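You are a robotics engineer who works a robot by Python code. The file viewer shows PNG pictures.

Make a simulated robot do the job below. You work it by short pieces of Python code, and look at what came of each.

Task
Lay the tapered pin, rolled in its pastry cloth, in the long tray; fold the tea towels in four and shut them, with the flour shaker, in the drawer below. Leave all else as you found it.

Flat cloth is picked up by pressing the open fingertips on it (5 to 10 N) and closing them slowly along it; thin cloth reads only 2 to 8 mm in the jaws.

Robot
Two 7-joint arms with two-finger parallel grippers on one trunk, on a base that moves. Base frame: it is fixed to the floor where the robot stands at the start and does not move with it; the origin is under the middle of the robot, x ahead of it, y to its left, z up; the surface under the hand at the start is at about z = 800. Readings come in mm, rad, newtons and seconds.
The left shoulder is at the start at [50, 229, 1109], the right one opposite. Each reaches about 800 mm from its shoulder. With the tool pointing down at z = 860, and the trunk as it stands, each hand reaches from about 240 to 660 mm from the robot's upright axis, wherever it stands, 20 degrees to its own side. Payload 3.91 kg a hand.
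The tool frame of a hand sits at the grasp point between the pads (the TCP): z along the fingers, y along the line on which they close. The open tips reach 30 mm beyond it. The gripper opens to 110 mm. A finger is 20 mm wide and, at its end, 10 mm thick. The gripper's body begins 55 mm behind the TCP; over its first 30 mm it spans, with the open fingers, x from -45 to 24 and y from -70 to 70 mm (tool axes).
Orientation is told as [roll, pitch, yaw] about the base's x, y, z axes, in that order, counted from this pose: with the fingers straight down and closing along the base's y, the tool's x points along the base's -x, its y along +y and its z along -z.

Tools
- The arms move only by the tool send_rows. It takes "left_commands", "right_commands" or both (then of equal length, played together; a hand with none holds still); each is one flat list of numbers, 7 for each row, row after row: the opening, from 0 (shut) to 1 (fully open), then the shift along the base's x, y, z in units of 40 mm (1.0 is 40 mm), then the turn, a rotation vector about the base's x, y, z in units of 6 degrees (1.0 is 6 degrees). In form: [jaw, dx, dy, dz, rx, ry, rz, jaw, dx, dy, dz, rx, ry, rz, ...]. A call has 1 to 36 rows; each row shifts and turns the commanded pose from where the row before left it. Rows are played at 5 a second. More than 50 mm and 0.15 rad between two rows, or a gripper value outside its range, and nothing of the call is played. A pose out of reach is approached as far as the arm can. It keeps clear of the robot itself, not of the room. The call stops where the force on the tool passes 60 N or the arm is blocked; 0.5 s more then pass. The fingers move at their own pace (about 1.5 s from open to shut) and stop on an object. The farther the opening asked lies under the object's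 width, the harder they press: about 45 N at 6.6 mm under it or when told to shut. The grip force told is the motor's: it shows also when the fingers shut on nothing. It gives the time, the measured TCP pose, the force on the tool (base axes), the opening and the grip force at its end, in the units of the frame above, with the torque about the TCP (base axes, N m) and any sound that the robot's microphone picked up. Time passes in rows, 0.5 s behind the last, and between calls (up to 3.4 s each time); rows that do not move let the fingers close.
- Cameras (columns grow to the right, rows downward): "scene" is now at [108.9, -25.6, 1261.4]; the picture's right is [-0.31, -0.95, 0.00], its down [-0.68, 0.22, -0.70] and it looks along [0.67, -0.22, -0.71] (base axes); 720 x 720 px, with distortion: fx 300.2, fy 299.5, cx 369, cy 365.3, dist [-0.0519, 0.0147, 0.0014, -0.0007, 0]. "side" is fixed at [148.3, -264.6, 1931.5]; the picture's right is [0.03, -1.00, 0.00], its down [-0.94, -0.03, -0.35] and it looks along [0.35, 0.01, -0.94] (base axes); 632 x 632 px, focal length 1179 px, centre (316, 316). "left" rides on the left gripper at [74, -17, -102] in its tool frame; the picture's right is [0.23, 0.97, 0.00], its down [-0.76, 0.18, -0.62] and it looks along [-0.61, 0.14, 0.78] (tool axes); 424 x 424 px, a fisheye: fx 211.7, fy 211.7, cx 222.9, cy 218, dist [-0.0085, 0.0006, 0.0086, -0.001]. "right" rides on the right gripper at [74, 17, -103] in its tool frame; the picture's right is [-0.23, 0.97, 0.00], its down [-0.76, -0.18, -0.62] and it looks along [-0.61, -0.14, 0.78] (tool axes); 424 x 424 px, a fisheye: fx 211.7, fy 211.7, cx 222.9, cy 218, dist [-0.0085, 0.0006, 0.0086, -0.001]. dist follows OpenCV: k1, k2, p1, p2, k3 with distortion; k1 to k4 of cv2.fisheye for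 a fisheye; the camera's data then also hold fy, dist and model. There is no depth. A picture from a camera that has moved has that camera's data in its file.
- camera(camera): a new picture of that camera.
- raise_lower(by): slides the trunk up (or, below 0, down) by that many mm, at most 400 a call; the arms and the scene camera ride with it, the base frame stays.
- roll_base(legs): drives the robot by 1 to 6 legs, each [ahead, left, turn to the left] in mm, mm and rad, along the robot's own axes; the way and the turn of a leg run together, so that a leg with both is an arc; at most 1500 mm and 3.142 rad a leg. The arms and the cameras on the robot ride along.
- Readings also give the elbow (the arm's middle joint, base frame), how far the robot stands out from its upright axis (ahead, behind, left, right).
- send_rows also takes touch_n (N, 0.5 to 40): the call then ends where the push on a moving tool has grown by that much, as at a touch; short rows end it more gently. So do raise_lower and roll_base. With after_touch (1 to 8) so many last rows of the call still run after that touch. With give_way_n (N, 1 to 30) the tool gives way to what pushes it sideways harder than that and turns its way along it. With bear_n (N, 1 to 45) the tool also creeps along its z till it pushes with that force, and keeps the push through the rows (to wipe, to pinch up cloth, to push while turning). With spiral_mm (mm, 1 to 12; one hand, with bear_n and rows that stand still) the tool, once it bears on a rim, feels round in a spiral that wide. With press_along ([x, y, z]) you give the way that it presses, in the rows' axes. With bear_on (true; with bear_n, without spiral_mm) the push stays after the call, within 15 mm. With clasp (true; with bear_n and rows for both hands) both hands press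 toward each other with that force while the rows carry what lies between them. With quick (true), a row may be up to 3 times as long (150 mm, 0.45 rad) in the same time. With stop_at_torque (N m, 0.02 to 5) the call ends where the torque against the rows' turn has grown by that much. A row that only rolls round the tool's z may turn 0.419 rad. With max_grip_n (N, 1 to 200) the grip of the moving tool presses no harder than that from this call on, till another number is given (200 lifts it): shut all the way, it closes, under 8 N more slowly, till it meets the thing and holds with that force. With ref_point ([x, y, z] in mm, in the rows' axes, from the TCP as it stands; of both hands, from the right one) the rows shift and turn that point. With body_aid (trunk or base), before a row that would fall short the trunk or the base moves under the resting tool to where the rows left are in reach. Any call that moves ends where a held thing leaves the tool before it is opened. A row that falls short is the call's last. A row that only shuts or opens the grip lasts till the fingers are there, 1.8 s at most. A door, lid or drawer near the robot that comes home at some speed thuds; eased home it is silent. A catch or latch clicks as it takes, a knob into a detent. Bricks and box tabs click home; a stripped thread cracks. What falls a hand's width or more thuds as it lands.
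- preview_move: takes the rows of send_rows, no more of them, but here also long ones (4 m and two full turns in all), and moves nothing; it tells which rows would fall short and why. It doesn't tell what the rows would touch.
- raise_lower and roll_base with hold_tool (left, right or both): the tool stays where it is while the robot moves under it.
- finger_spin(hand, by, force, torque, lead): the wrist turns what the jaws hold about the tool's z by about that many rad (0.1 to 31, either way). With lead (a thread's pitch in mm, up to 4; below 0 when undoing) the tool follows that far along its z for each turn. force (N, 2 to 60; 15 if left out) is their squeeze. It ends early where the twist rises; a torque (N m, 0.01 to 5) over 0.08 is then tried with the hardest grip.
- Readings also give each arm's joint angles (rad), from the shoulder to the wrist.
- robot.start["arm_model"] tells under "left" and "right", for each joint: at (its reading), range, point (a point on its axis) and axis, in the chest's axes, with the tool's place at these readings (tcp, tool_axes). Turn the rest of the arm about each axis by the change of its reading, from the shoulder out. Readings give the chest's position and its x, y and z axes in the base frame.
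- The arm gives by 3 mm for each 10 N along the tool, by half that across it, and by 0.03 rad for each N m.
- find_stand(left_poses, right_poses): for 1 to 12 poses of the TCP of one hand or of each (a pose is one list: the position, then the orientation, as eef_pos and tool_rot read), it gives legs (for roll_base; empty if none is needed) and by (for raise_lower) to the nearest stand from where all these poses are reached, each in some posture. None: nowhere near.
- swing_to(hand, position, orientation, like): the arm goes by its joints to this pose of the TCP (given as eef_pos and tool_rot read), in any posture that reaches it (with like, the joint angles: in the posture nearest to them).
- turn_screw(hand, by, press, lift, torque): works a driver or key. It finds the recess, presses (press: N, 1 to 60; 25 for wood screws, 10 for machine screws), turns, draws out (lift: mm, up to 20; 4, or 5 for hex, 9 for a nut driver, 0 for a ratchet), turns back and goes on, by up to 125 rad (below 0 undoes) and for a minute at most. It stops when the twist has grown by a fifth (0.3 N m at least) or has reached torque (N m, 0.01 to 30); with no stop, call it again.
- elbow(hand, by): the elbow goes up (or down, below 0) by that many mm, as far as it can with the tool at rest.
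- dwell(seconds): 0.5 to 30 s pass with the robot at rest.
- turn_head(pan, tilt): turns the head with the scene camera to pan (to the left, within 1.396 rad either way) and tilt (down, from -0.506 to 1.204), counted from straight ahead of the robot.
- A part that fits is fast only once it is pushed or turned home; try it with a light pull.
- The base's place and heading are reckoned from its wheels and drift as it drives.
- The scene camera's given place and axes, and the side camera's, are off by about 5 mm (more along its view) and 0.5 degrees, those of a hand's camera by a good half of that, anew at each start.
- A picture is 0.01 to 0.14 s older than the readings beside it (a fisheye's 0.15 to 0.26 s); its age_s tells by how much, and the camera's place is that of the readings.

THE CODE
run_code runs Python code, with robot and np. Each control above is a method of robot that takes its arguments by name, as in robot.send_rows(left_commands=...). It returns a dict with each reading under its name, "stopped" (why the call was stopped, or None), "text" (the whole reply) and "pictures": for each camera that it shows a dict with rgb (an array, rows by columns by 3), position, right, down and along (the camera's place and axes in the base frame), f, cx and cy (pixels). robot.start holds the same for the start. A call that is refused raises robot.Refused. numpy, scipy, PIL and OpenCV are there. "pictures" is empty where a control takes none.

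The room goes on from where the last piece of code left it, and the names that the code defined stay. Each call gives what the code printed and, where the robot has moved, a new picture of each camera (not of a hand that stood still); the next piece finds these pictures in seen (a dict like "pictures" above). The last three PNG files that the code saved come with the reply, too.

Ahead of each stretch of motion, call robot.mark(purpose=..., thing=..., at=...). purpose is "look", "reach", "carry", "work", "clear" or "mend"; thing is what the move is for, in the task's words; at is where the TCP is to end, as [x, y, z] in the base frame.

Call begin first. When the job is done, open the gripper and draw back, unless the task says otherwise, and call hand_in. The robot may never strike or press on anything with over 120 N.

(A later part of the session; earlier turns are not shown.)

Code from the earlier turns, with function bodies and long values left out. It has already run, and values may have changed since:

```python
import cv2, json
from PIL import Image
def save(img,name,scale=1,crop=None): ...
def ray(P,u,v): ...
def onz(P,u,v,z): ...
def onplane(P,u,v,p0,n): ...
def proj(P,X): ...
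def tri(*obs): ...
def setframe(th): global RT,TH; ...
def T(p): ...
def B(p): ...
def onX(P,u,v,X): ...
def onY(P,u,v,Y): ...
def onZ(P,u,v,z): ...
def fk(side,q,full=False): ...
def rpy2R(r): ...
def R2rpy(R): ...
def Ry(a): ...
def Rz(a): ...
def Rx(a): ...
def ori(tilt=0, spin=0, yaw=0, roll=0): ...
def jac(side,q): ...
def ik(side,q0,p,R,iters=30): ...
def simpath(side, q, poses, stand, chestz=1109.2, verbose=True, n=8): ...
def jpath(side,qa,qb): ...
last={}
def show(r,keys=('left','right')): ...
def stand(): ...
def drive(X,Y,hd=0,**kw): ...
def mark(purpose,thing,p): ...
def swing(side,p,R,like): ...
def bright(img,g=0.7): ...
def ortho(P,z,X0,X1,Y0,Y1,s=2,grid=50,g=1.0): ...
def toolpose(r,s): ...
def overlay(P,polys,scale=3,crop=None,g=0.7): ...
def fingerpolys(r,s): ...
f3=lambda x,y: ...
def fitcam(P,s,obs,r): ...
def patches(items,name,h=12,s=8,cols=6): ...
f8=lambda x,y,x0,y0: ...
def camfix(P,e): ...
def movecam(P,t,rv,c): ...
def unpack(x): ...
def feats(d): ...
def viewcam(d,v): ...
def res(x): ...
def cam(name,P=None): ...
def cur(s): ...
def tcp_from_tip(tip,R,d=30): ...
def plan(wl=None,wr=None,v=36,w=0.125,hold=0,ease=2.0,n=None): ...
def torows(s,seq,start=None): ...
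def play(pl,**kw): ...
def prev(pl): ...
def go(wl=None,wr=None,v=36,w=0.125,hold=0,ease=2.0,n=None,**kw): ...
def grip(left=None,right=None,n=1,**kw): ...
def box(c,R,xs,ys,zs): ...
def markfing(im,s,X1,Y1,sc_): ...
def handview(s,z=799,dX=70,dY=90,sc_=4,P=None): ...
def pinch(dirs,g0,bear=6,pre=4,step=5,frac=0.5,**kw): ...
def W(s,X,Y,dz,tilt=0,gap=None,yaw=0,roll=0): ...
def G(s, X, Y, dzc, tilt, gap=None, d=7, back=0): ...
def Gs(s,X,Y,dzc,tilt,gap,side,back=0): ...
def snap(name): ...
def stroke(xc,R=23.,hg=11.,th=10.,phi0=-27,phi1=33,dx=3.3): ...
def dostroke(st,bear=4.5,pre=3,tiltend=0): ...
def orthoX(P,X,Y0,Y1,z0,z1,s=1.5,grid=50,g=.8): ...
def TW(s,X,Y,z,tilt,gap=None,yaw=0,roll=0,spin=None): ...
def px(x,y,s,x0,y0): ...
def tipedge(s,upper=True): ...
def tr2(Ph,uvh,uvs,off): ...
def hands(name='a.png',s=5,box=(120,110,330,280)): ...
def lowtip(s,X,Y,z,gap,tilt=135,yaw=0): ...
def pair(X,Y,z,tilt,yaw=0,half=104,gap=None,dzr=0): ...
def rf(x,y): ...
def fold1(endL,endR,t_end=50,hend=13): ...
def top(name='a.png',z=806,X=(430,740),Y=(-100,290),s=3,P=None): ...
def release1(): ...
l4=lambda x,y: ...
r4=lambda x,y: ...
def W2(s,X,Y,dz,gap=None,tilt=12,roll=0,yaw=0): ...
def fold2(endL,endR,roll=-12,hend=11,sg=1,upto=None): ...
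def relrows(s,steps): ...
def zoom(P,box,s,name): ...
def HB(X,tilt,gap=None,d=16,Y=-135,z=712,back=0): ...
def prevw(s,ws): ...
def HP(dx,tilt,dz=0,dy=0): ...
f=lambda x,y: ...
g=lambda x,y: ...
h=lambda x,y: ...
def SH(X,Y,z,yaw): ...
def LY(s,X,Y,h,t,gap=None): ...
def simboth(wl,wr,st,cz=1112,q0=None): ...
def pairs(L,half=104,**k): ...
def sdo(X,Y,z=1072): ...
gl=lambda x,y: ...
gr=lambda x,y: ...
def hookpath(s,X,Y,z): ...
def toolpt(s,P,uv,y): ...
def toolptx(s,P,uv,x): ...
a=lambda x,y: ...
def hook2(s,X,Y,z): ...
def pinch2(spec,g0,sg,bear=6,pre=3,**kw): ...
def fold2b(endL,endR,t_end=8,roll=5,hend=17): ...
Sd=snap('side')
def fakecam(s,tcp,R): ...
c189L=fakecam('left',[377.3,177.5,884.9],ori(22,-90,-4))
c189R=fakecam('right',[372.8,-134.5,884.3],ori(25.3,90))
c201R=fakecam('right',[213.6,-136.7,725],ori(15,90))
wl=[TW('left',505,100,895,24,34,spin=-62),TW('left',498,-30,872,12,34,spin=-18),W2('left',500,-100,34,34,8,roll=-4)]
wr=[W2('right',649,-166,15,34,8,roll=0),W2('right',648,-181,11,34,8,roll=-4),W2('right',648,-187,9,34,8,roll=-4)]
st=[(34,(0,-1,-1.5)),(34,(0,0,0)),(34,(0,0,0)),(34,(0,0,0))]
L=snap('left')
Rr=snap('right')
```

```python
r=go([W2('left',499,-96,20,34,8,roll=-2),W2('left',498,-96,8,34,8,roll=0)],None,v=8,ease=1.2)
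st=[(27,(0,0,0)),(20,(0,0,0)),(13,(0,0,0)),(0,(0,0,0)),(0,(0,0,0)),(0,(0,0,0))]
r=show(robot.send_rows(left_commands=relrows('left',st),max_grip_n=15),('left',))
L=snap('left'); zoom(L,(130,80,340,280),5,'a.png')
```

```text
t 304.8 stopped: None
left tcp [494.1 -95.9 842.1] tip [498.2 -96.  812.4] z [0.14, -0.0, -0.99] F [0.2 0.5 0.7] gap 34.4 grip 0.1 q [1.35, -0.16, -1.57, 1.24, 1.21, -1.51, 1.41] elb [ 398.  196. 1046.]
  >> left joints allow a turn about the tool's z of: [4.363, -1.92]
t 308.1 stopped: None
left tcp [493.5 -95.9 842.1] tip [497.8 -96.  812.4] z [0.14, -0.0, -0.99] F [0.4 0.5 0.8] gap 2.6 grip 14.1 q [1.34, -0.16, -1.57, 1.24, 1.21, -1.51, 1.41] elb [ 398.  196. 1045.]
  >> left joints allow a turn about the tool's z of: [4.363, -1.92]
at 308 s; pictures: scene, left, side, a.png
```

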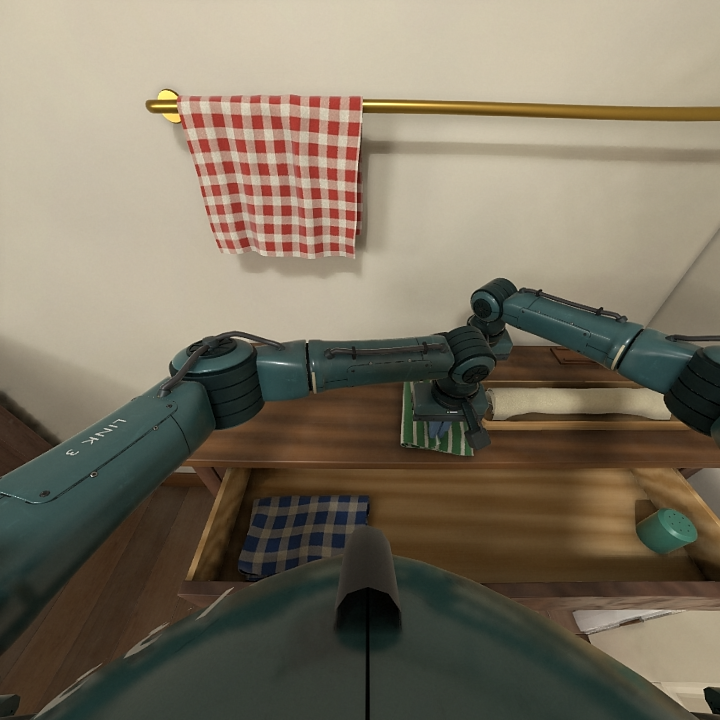

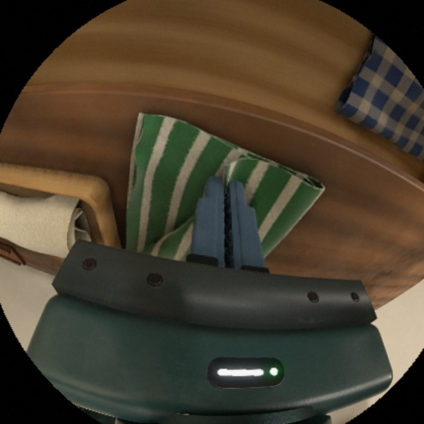

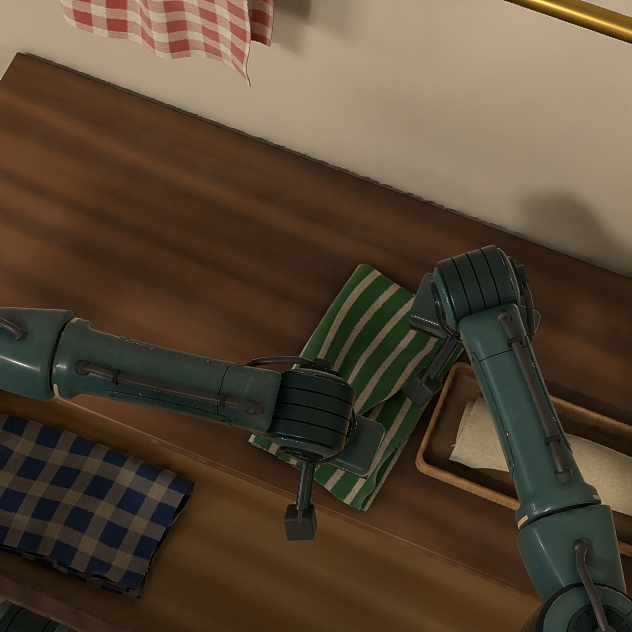

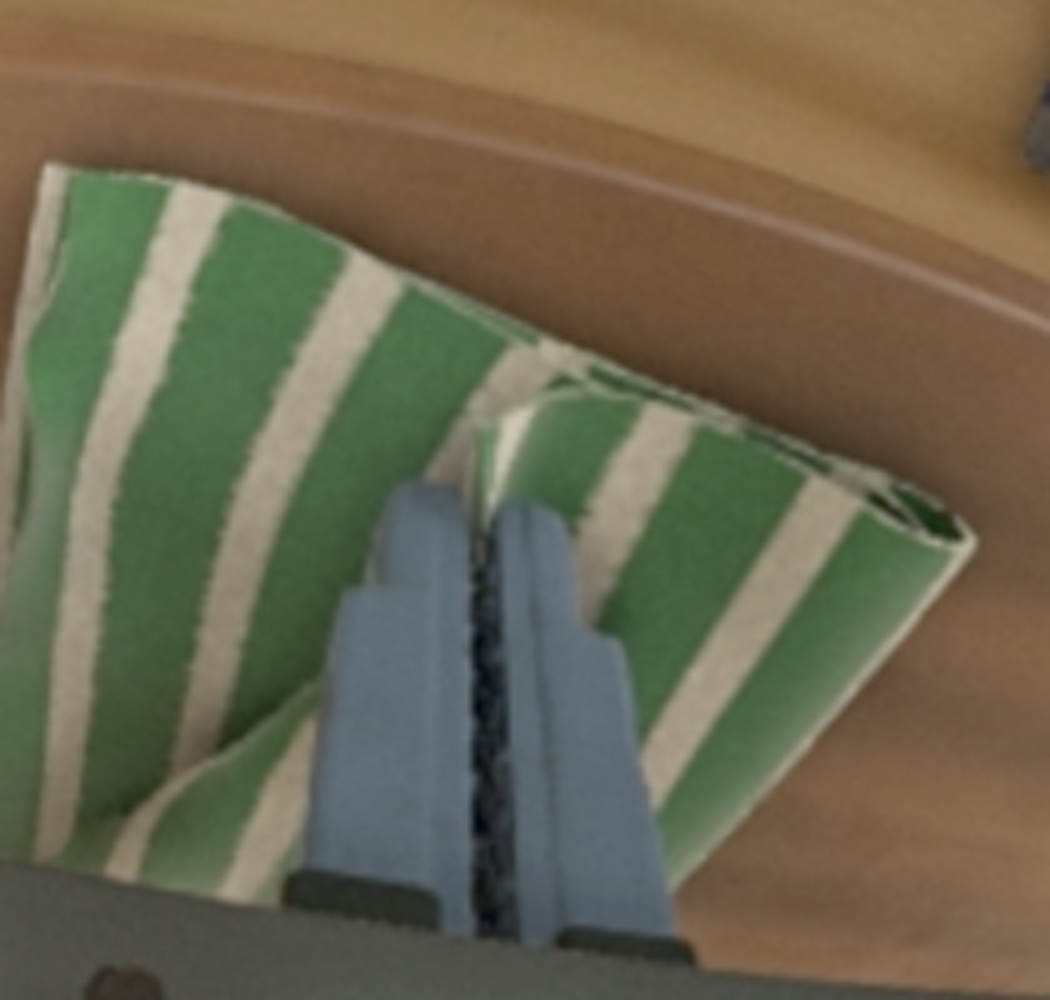

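```python
r=go([W2('left',498,-93,24,None,8,roll=-10),W2('left',498,-82,42,None,8,roll=-22),W2('left',498,-74,50,None,8,roll=-30)],None,v=9,w=0.08,ease=1.5,hold=1)
L=snap('left'); zoom(L,(130,60,340,260),5,'a.png'); zoom(snap('scene'),(380,370,490,470),9,'b.png'); top('c.png',808,(420,740),(-220,60),3,snap('side'))
```

```text
t 310.2 stopped: None
left tcp [494.5 -58.9 879.7] tip [498.6 -73.7 853.9] z [0.14, -0.49, -0.86] F [ 2.  -1.  -0.6] gap 2.6 grip 14.6 q [1.22, 0.25, -1.39, 1.68, 1.2, -1.16, 1.4] elb [ 389.  323. 1012.]
  >> left joints allow a turn about the tool's z of: [4.363, -2.094]
at 310 s; pictures: scene, left, side, a.png, b.png, c.png
```

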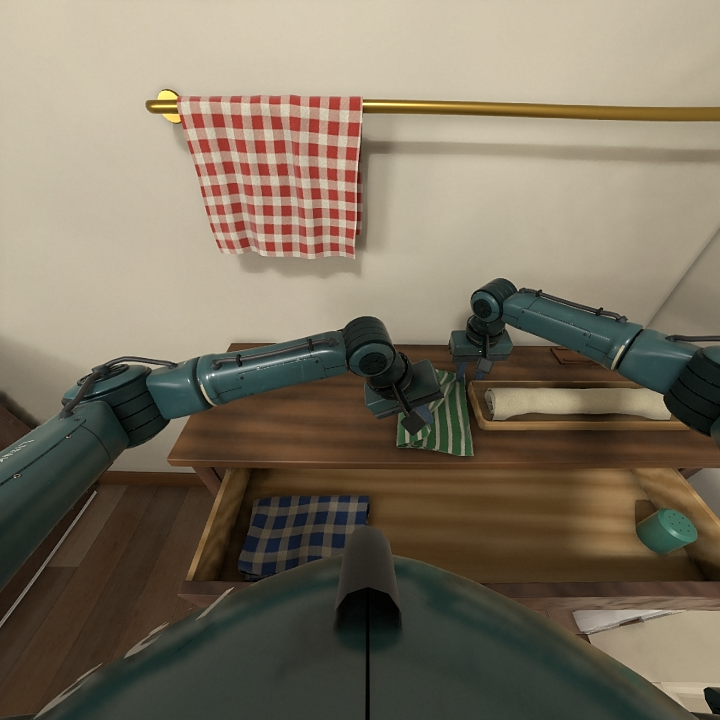

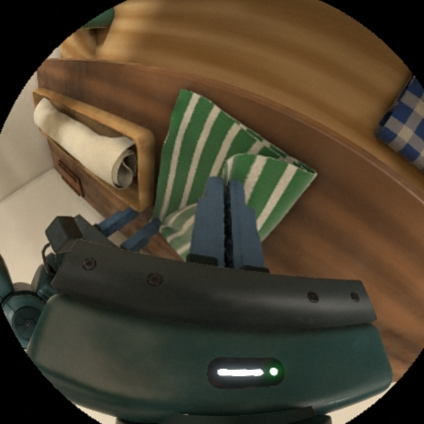

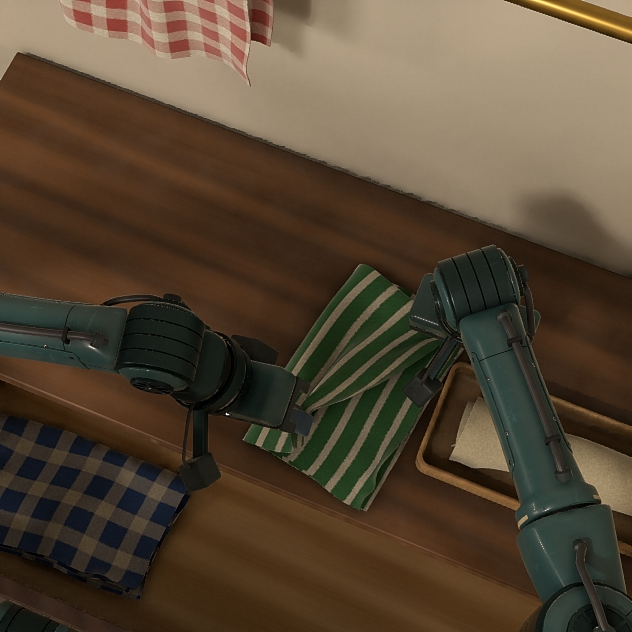

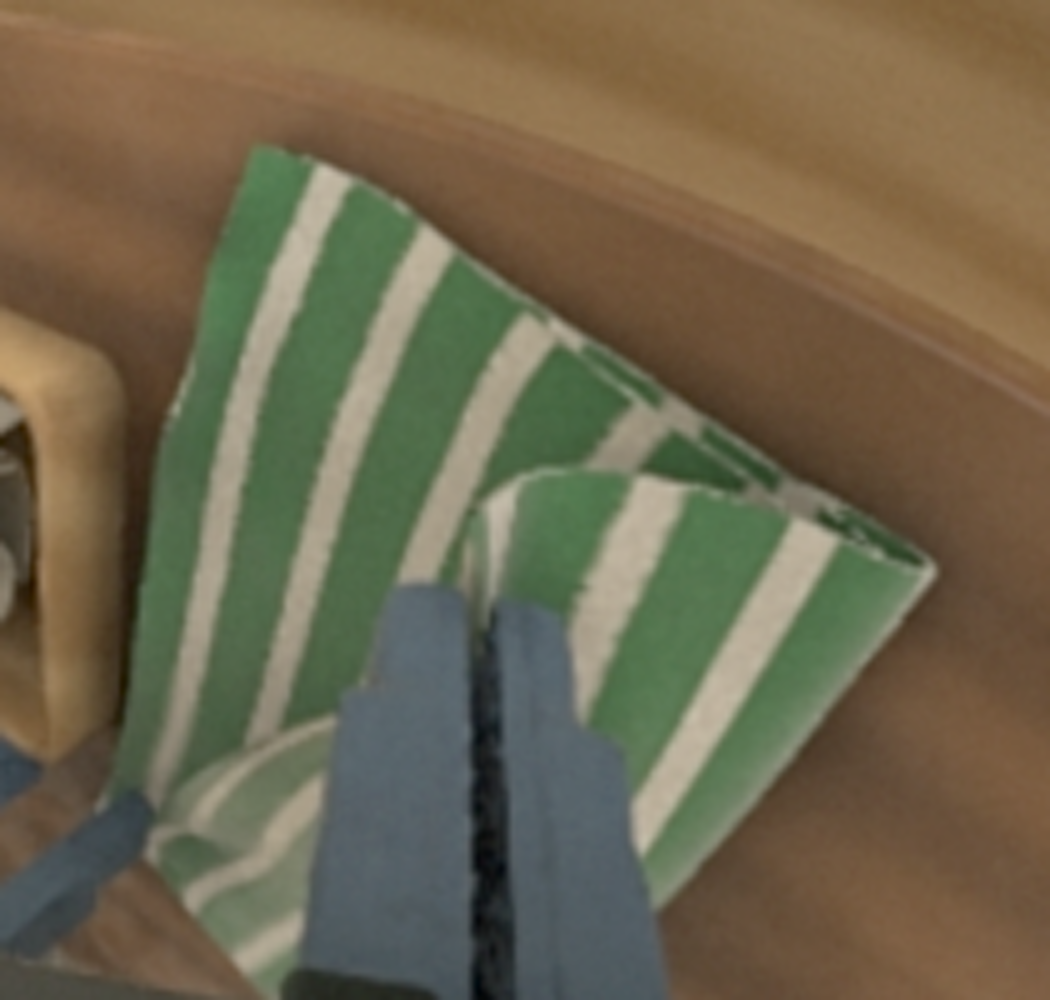

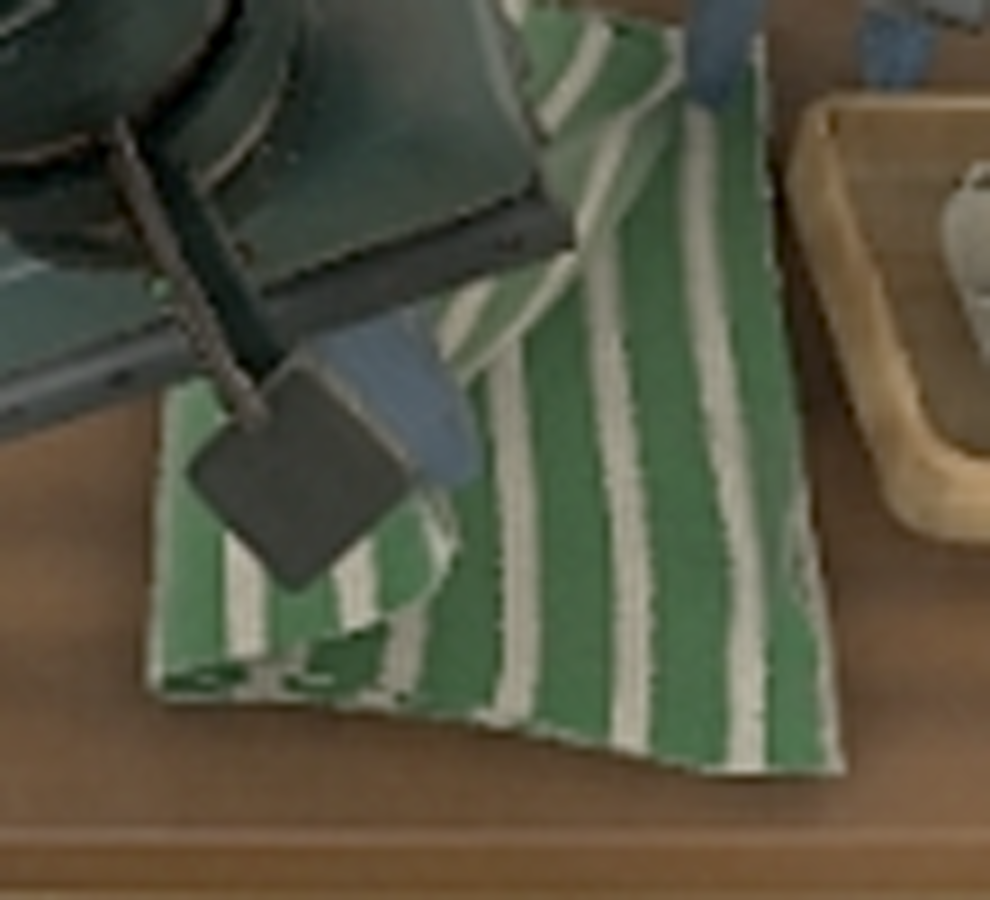

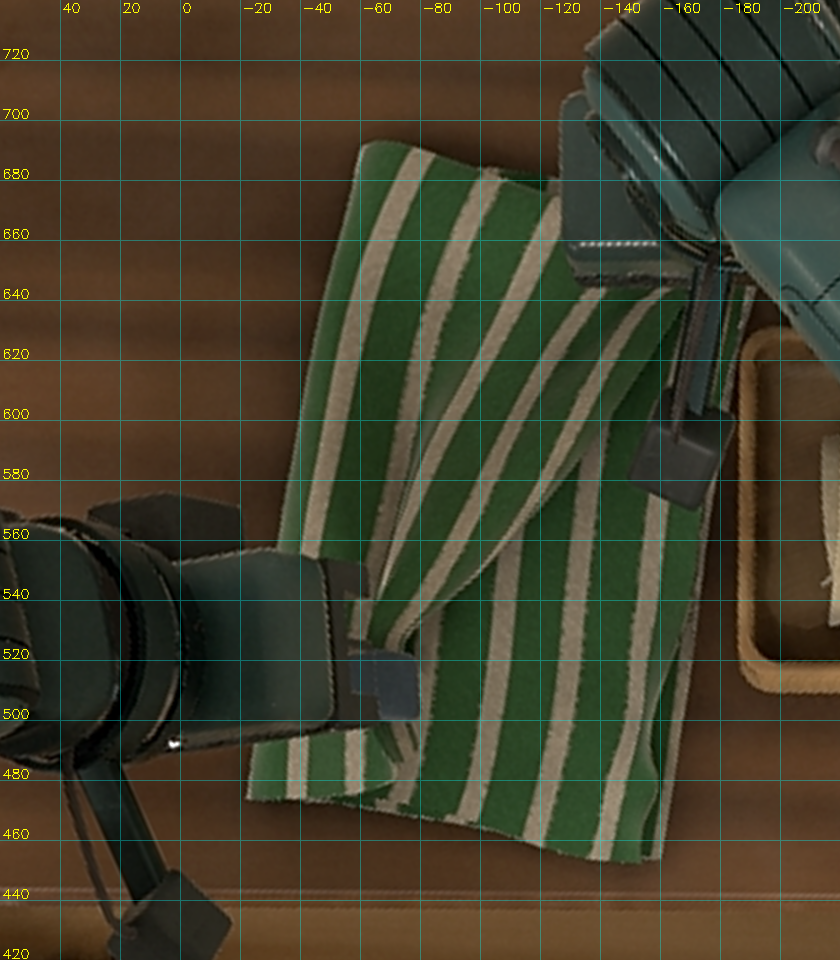

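```python
wl=[W2('left',499,-73,51,None,8,roll=-29),W2('left',500,-62,60,None,5,roll=-22),W2('left',500,-52,68,None,2,roll=-14)]
wr=[W2('right',649,-188,20,34,8,roll=-4),W2('right',648,-215,60,20,8,roll=0),W2('right',640,-250,95,10,10,roll=0)]
r=go(wl,wr,v=16,w=0.08,ease=2,hold=1)
L=snap('left'); zoom(L,(130,60,340,260),5,'a.png'); zoom(snap('scene'),(380,370,490,470),9,'b.png'); zoom(snap('right'),(200,0,424,224),5,'c.png')
```

```text
t 312.8 stopped: None
left tcp [499.2 -44.9 900.3] tip [500.2 -52.2 871.2] z [0.03, -0.24, -0.97] F [0.6 0.2 0.3] gap 2.6 grip 14.3 q [1.36, 0.13, -1.4, 1.51, 1.37, -1.45, 1.35] elb [ 405.  286. 1051.]
right tcp [ 635.1 -250.9  923.4] tip [ 640.2 -251.1  893.8] z [0.17, -0.01, -0.99] F [-0.1  0.1  0.3] gap 10.0 grip 0.1 q [1.45, 0.77, -1.39, 1.35, 1.36, -1.51, 0.58] elb [ 340. -394. 1090.]
  >> left joints allow a turn about the tool's z of: [4.363, -1.92]
  >> right joints allow a turn about the tool's z of: [2.443, -3.491]
at 313 s; pictures: scene, right, left, side, a.png, b.png, c.png
```

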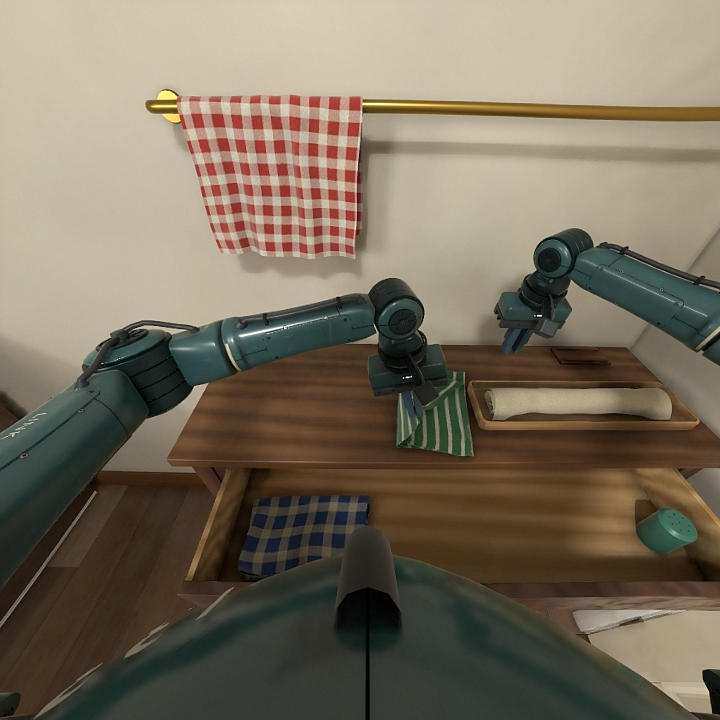

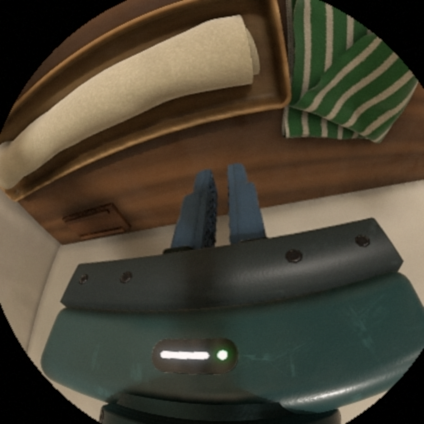

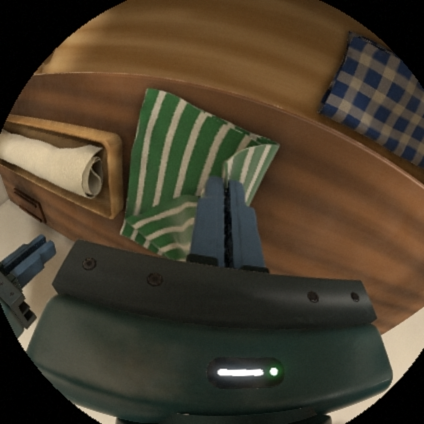

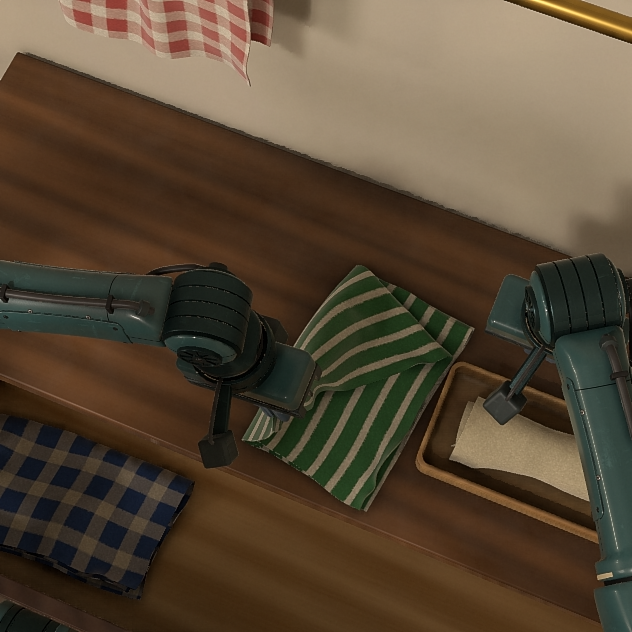

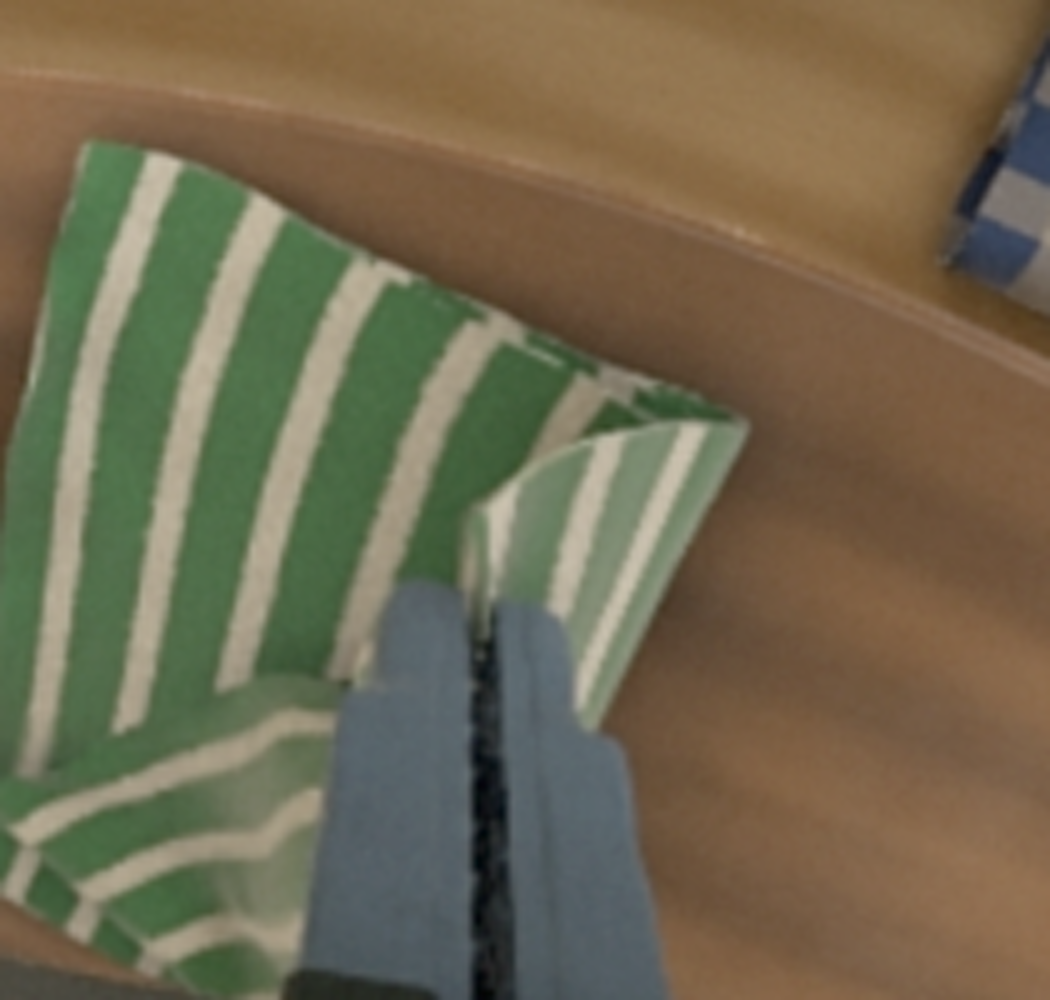

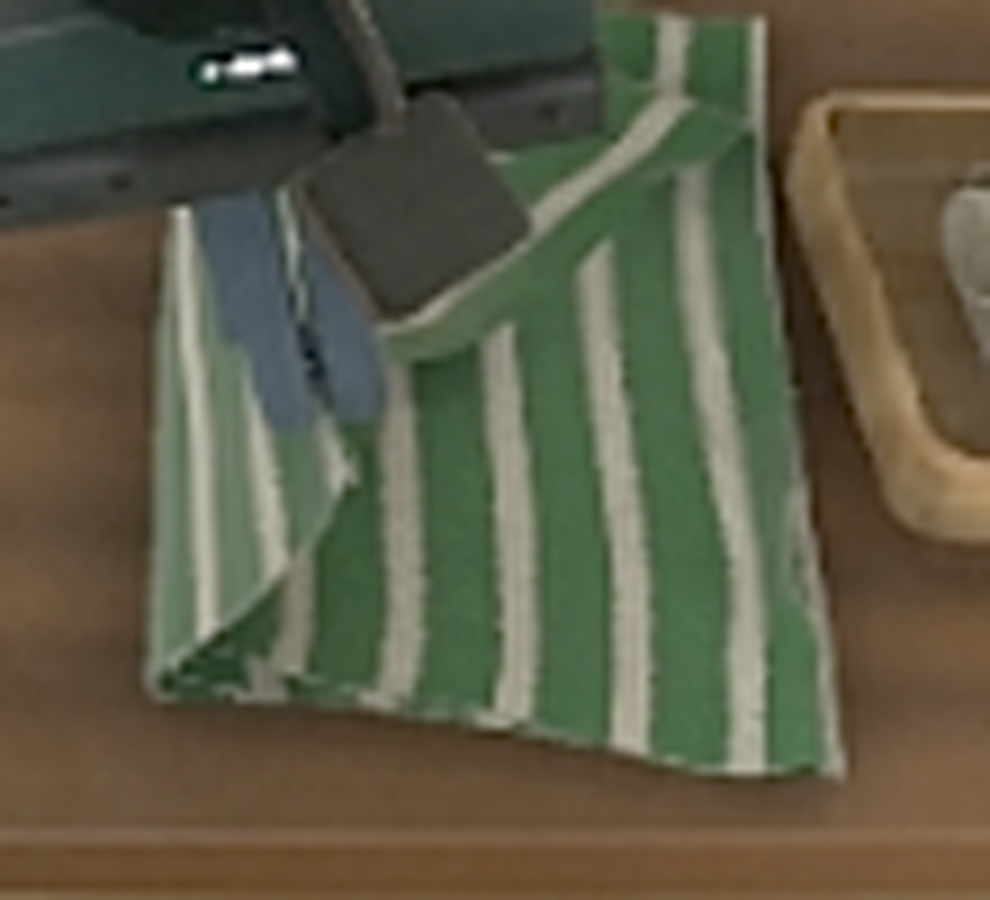

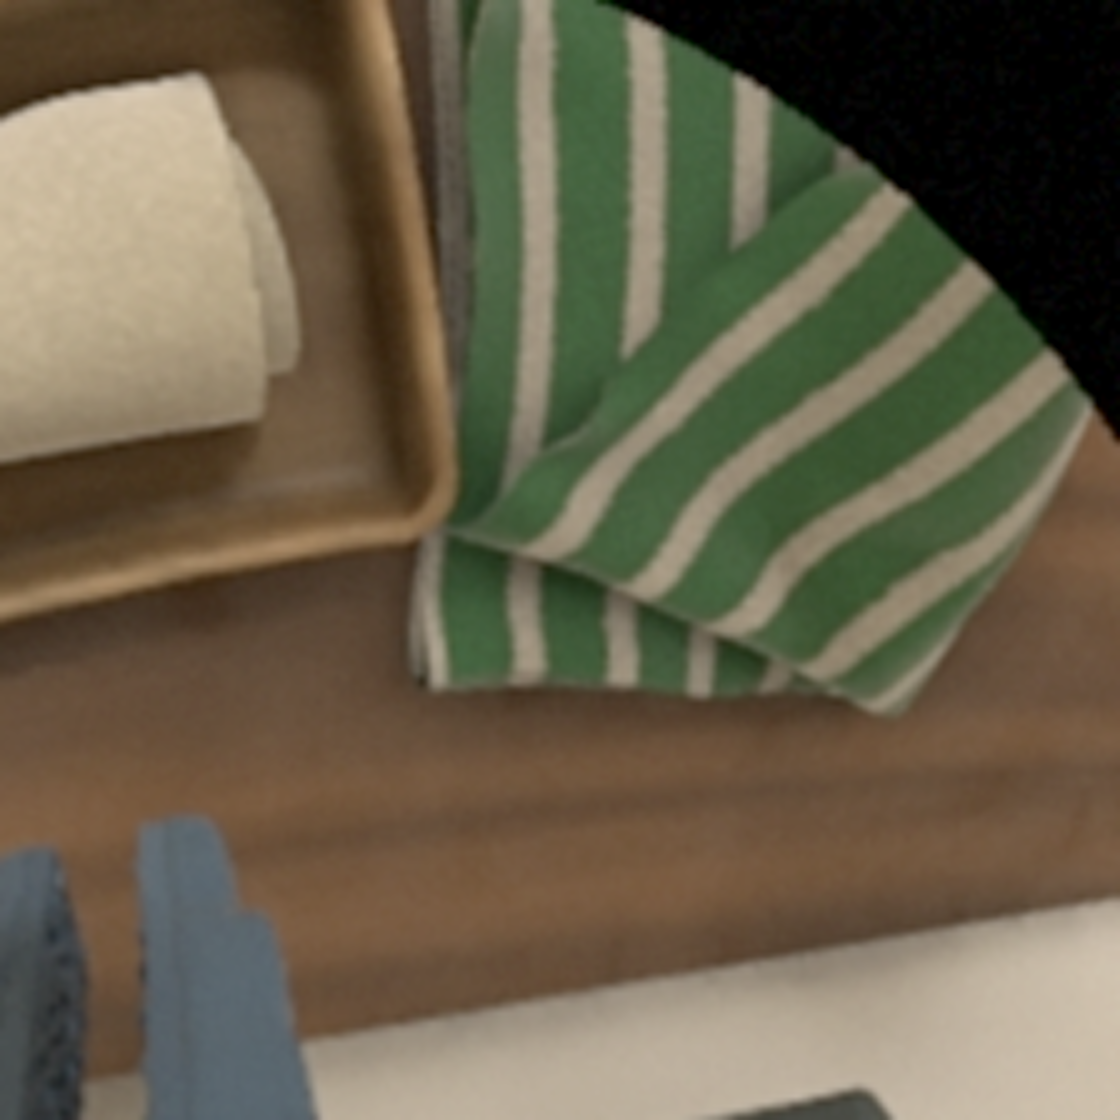

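```python
wl=[W2('left',500,-56,66,None,0,roll=-14),W2('left',501,-63,62,None,-4,roll=-14),W2('left',502,-70,57,None,-8,roll=-14),W2('left',502,-70,57,None,-8,roll=-14),W2('left',502,-70,57,None,-8,roll=-14)]
wr=[TW('right',555,-255,895,14,26,spin=0),TW('right',480,-235,865,22,26,spin=0),TW('right',455,-170,834,33,26,spin=0),TW('right',452,-112,830,45,26,spin=0),TW('right',452,-72,836,50,26,spin=0)]
pl=plan(wl,wr,v=20,w=0.08,ease=3); prev(pl); q=simboth(wl,wr,stand())
```

```text
preview 21 rows: every row is in reach
left
[500. -49. 899.] q [1.37, 0.12, -1.42, 1.48, 1.42, -1.44, 1.33] err 0.0 jump 0.01 elbow [ 410.  283. 1055.] wrist [ 500.   -3. 1083.]
[503. -56. 895.] q [1.38, 0.08, -1.43, 1.39, 1.5, -1.45, 1.27] err 0.0 jump 0.01 elbow [ 411.  271. 1056.] wrist [ 516.  -10. 1079.]
[506. -63. 890.] q [1.38, 0.04, -1.44, 1.28, 1.57, -1.46, 1.2] err 0.0 jump 0.01 elbow [ 411.  257. 1057.] wrist [ 533.  -17. 1072.]
[506. -63. 890.] q [1.4, 0.04, -1.46, 1.28, 1.59, -1.44, 1.2] err 0.0 jump 0.00 elbow [ 412.  258. 1061.] wrist [ 533.  -17. 1072.]
[506. -63. 890.] q [1.41, 0.04, -1.47, 1.28, 1.61, -1.43, 1.2] err 0.0 jump 0.00 elbow [ 412.  258. 1064.] wrist [ 533.  -17. 1072.]
right
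[ 548. -255.  924.] q [1.43, 1.05, -1.4, 1.84, 1.34, -1.46, 0.79] err 0.0 jump 0.07 elbow [ 276. -453. 1091.] wrist [ 502. -255. 1108.]
[ 469. -235.  893.] q [1.32, 1.23, -1.46, 2.25, 1.1, -1.33, 1.07] err 0.0 jump 0.06 elbow [ 224. -480. 1084.] wrist [ 398. -235. 1069.]
[ 439. -170.  859.] q [1.17, 1.08, -1.56, 2.43, 0.62, -1.39, 1.44] err 0.0 jump 0.06 elbow [ 255. -458. 1049.] wrist [ 335. -170. 1019.]
[ 431. -112.  851.] q [1.06, 0.84, -1.65, 2.46, 0.22, -1.6, 1.63] err 0.0 jump 0.05 elbow [ 298. -412. 1003.] wrist [ 296. -112.  986.]
[429. -72. 855.] q [1.03, 0.67, -1.68, 2.42, 0.1, -1.74, 1.67] err 0.0 jump 0.02 elbow [ 324. -370.  979.] wrist [283. -72. 977.]
at 313 s; pictures: scene, side
```

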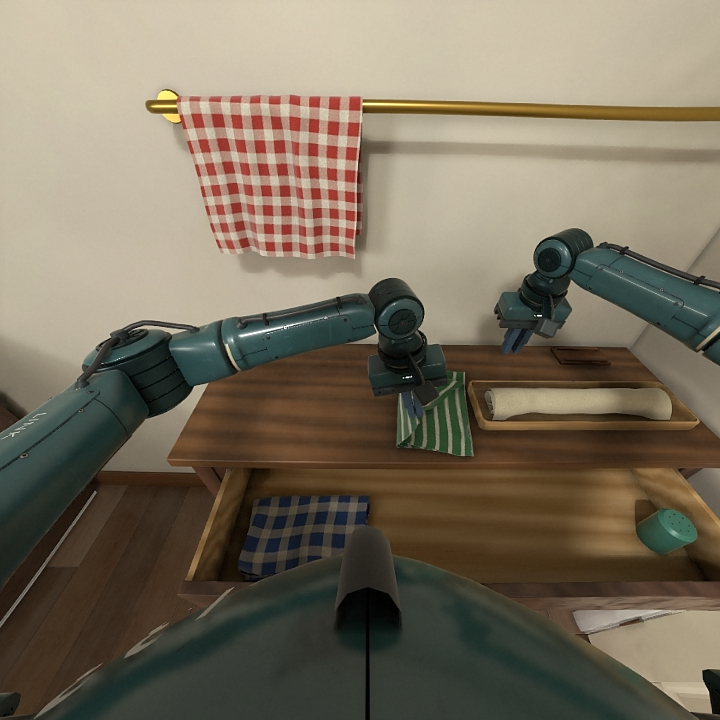

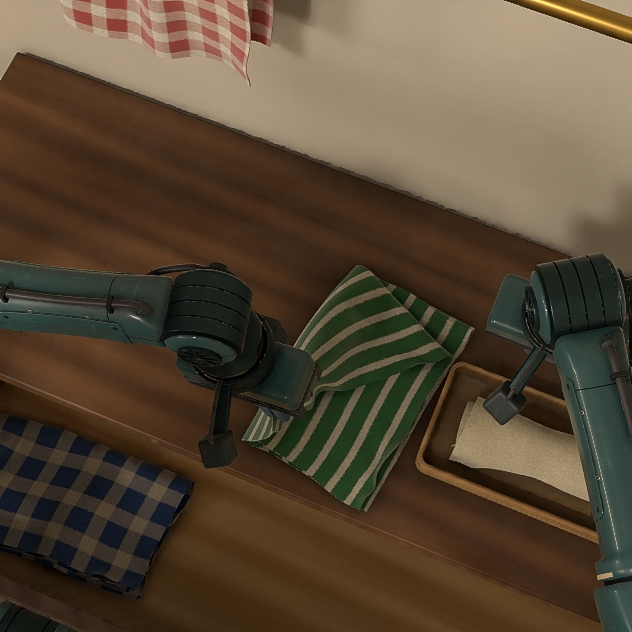

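```python
mark('mend','green tea towel: take the tucked corner',[429,-70,857])
wl=[W2('left',500,-53,67,None,t,roll=-14) for t in(-1,-5,-8,-8,-8)]
wr=[TW('right',555,-255,895,14,26,spin=0),TW('right',482,-235,865,21,26,spin=0),TW('right',458,-170,836,31,26,spin=0),TW('right',454,-112,834,42,26,spin=0),TW('right',453,-70,838,48,26,spin=0)]
r=go(wl,wr,v=18,w=0.07,ease=3)
Rr=snap('right'); zoom(Rr,(120,40,330,250),5,'a.png'); zoom(snap('left'),(130,60,340,260),5,'b.png')
```

```text
t 317.9 stopped: None
left tcp [504.5 -46.1 900.7] tip [500.4 -53.4 871.9] z [-0.14, -0.24, -0.96] F [ 0.4 -0.1 -0.1] gap 2.6 grip 15.1 q [1.34, 0.08, -1.35, 1.33, 1.52, -1.52, 1.19] elb [ 405.  271. 1048.]
right tcp [431.4 -69.4 857.6] tip [453.8 -69.3 837.7] z [0.75, 0.0, -0.66] F [-0.4  0.  -0.1] gap 26.3 grip 0.0 q [1.06, 0.66, -1.67, 2.4, 0.16, -1.73, 1.68] elb [ 329. -368.  988.]
  >> left joints allow a turn about the tool's z of: [4.189, -1.745]
  >> right joints allow a turn about the tool's z of: [2.443, -5.585]
at 318 s; pictures: scene, right, left, side, a.png, b.png
```

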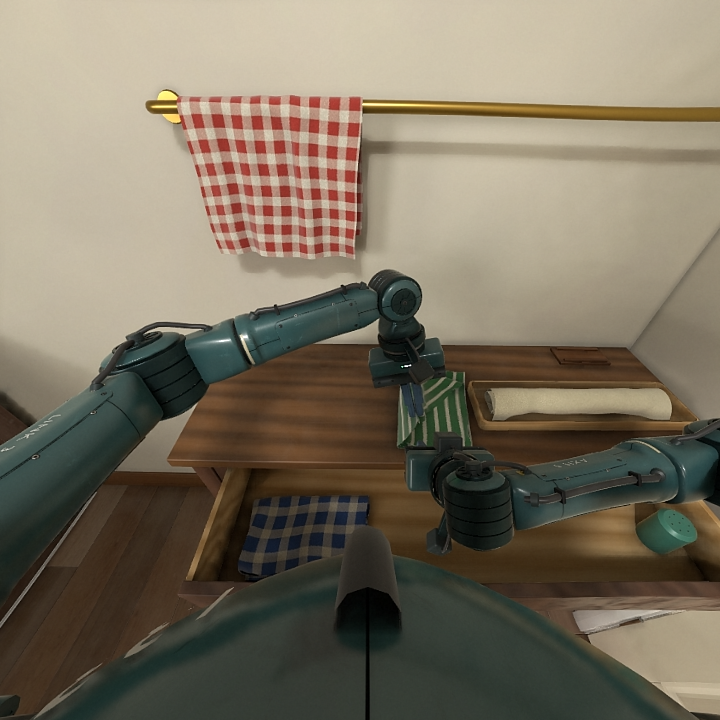

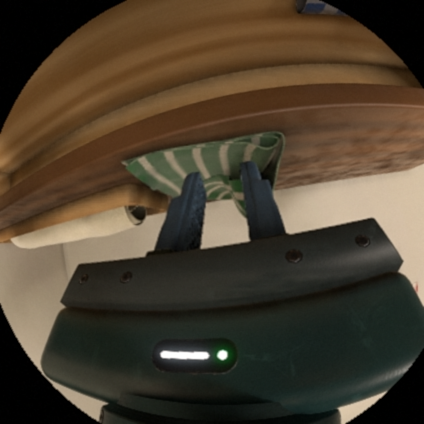

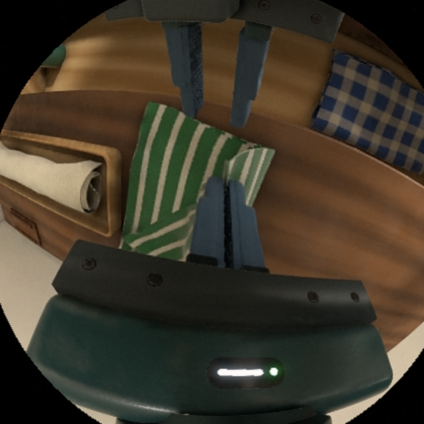

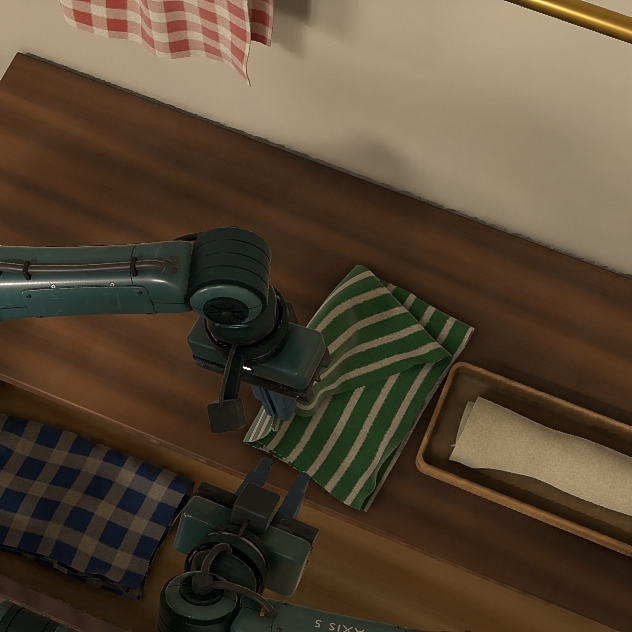

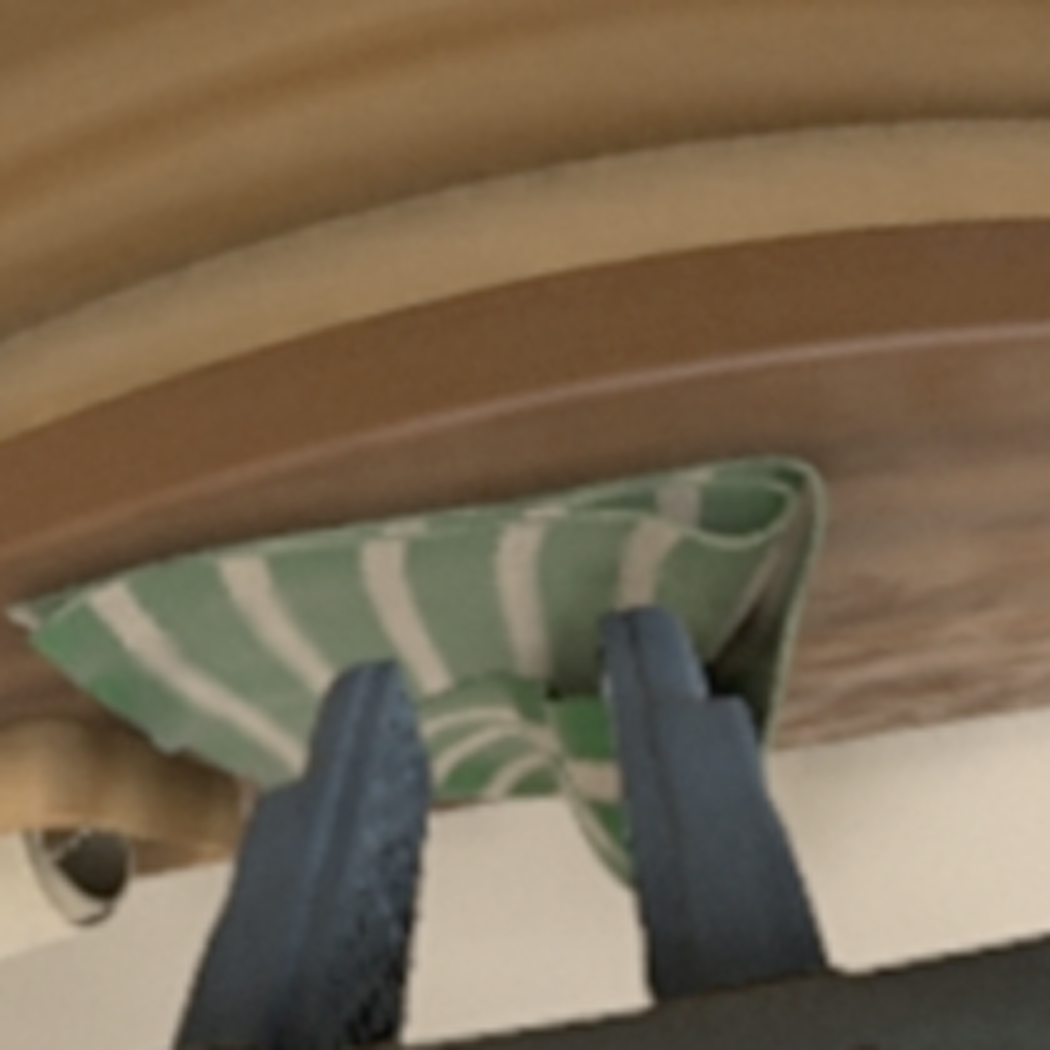

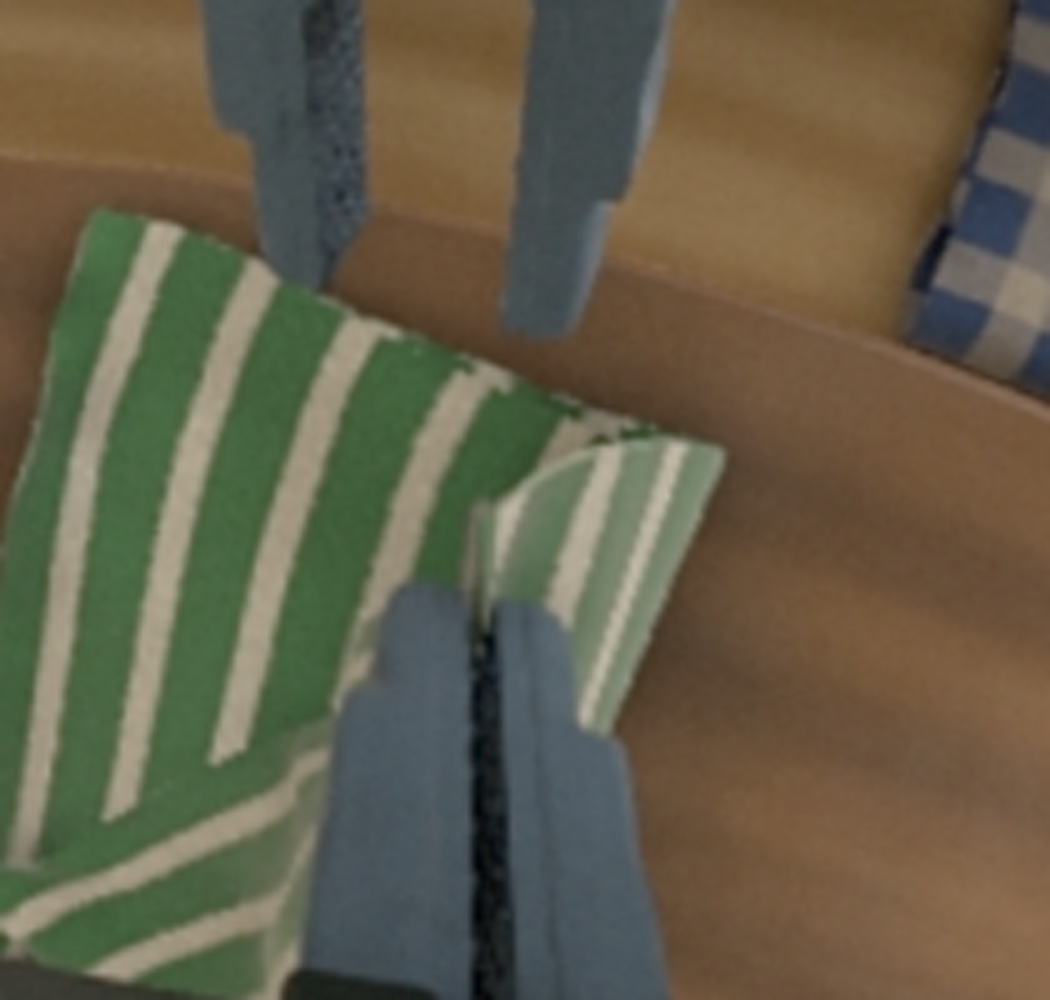

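```python
r=grip(None,80,n=1)
Rr=snap('right'); Image.fromarray(cv2.rotate(cv2.resize(bright(Rr['rgb'])[115:250,190:310],None,fx=8,fy=8,interpolation=cv2.INTER_CUBIC),cv2.ROTATE_180)).save('a.png')
Image.fromarray(orthoX(Rr,490,-120,0,790,900,8,10)).save('b.png')
zoom(snap('side'),(230,370,340,470),9,'c.png')
```

```text
t 318.8 stopped: None
right tcp [431.  -69.4 857.8] tip [453.5 -69.3 837.9] z [0.75, 0.0, -0.66] F [-0.3 -0.   0. ] gap 79.9 grip 0.0 q [1.06, 0.66, -1.67, 2.4, 0.16, -1.73, 1.68] elb [ 329. -368.  988.]
  >> right joints allow a turn about the tool's z of: [2.443, -5.585]
at 319 s; pictures: scene, right, side, a.png, b.png, c.png
```

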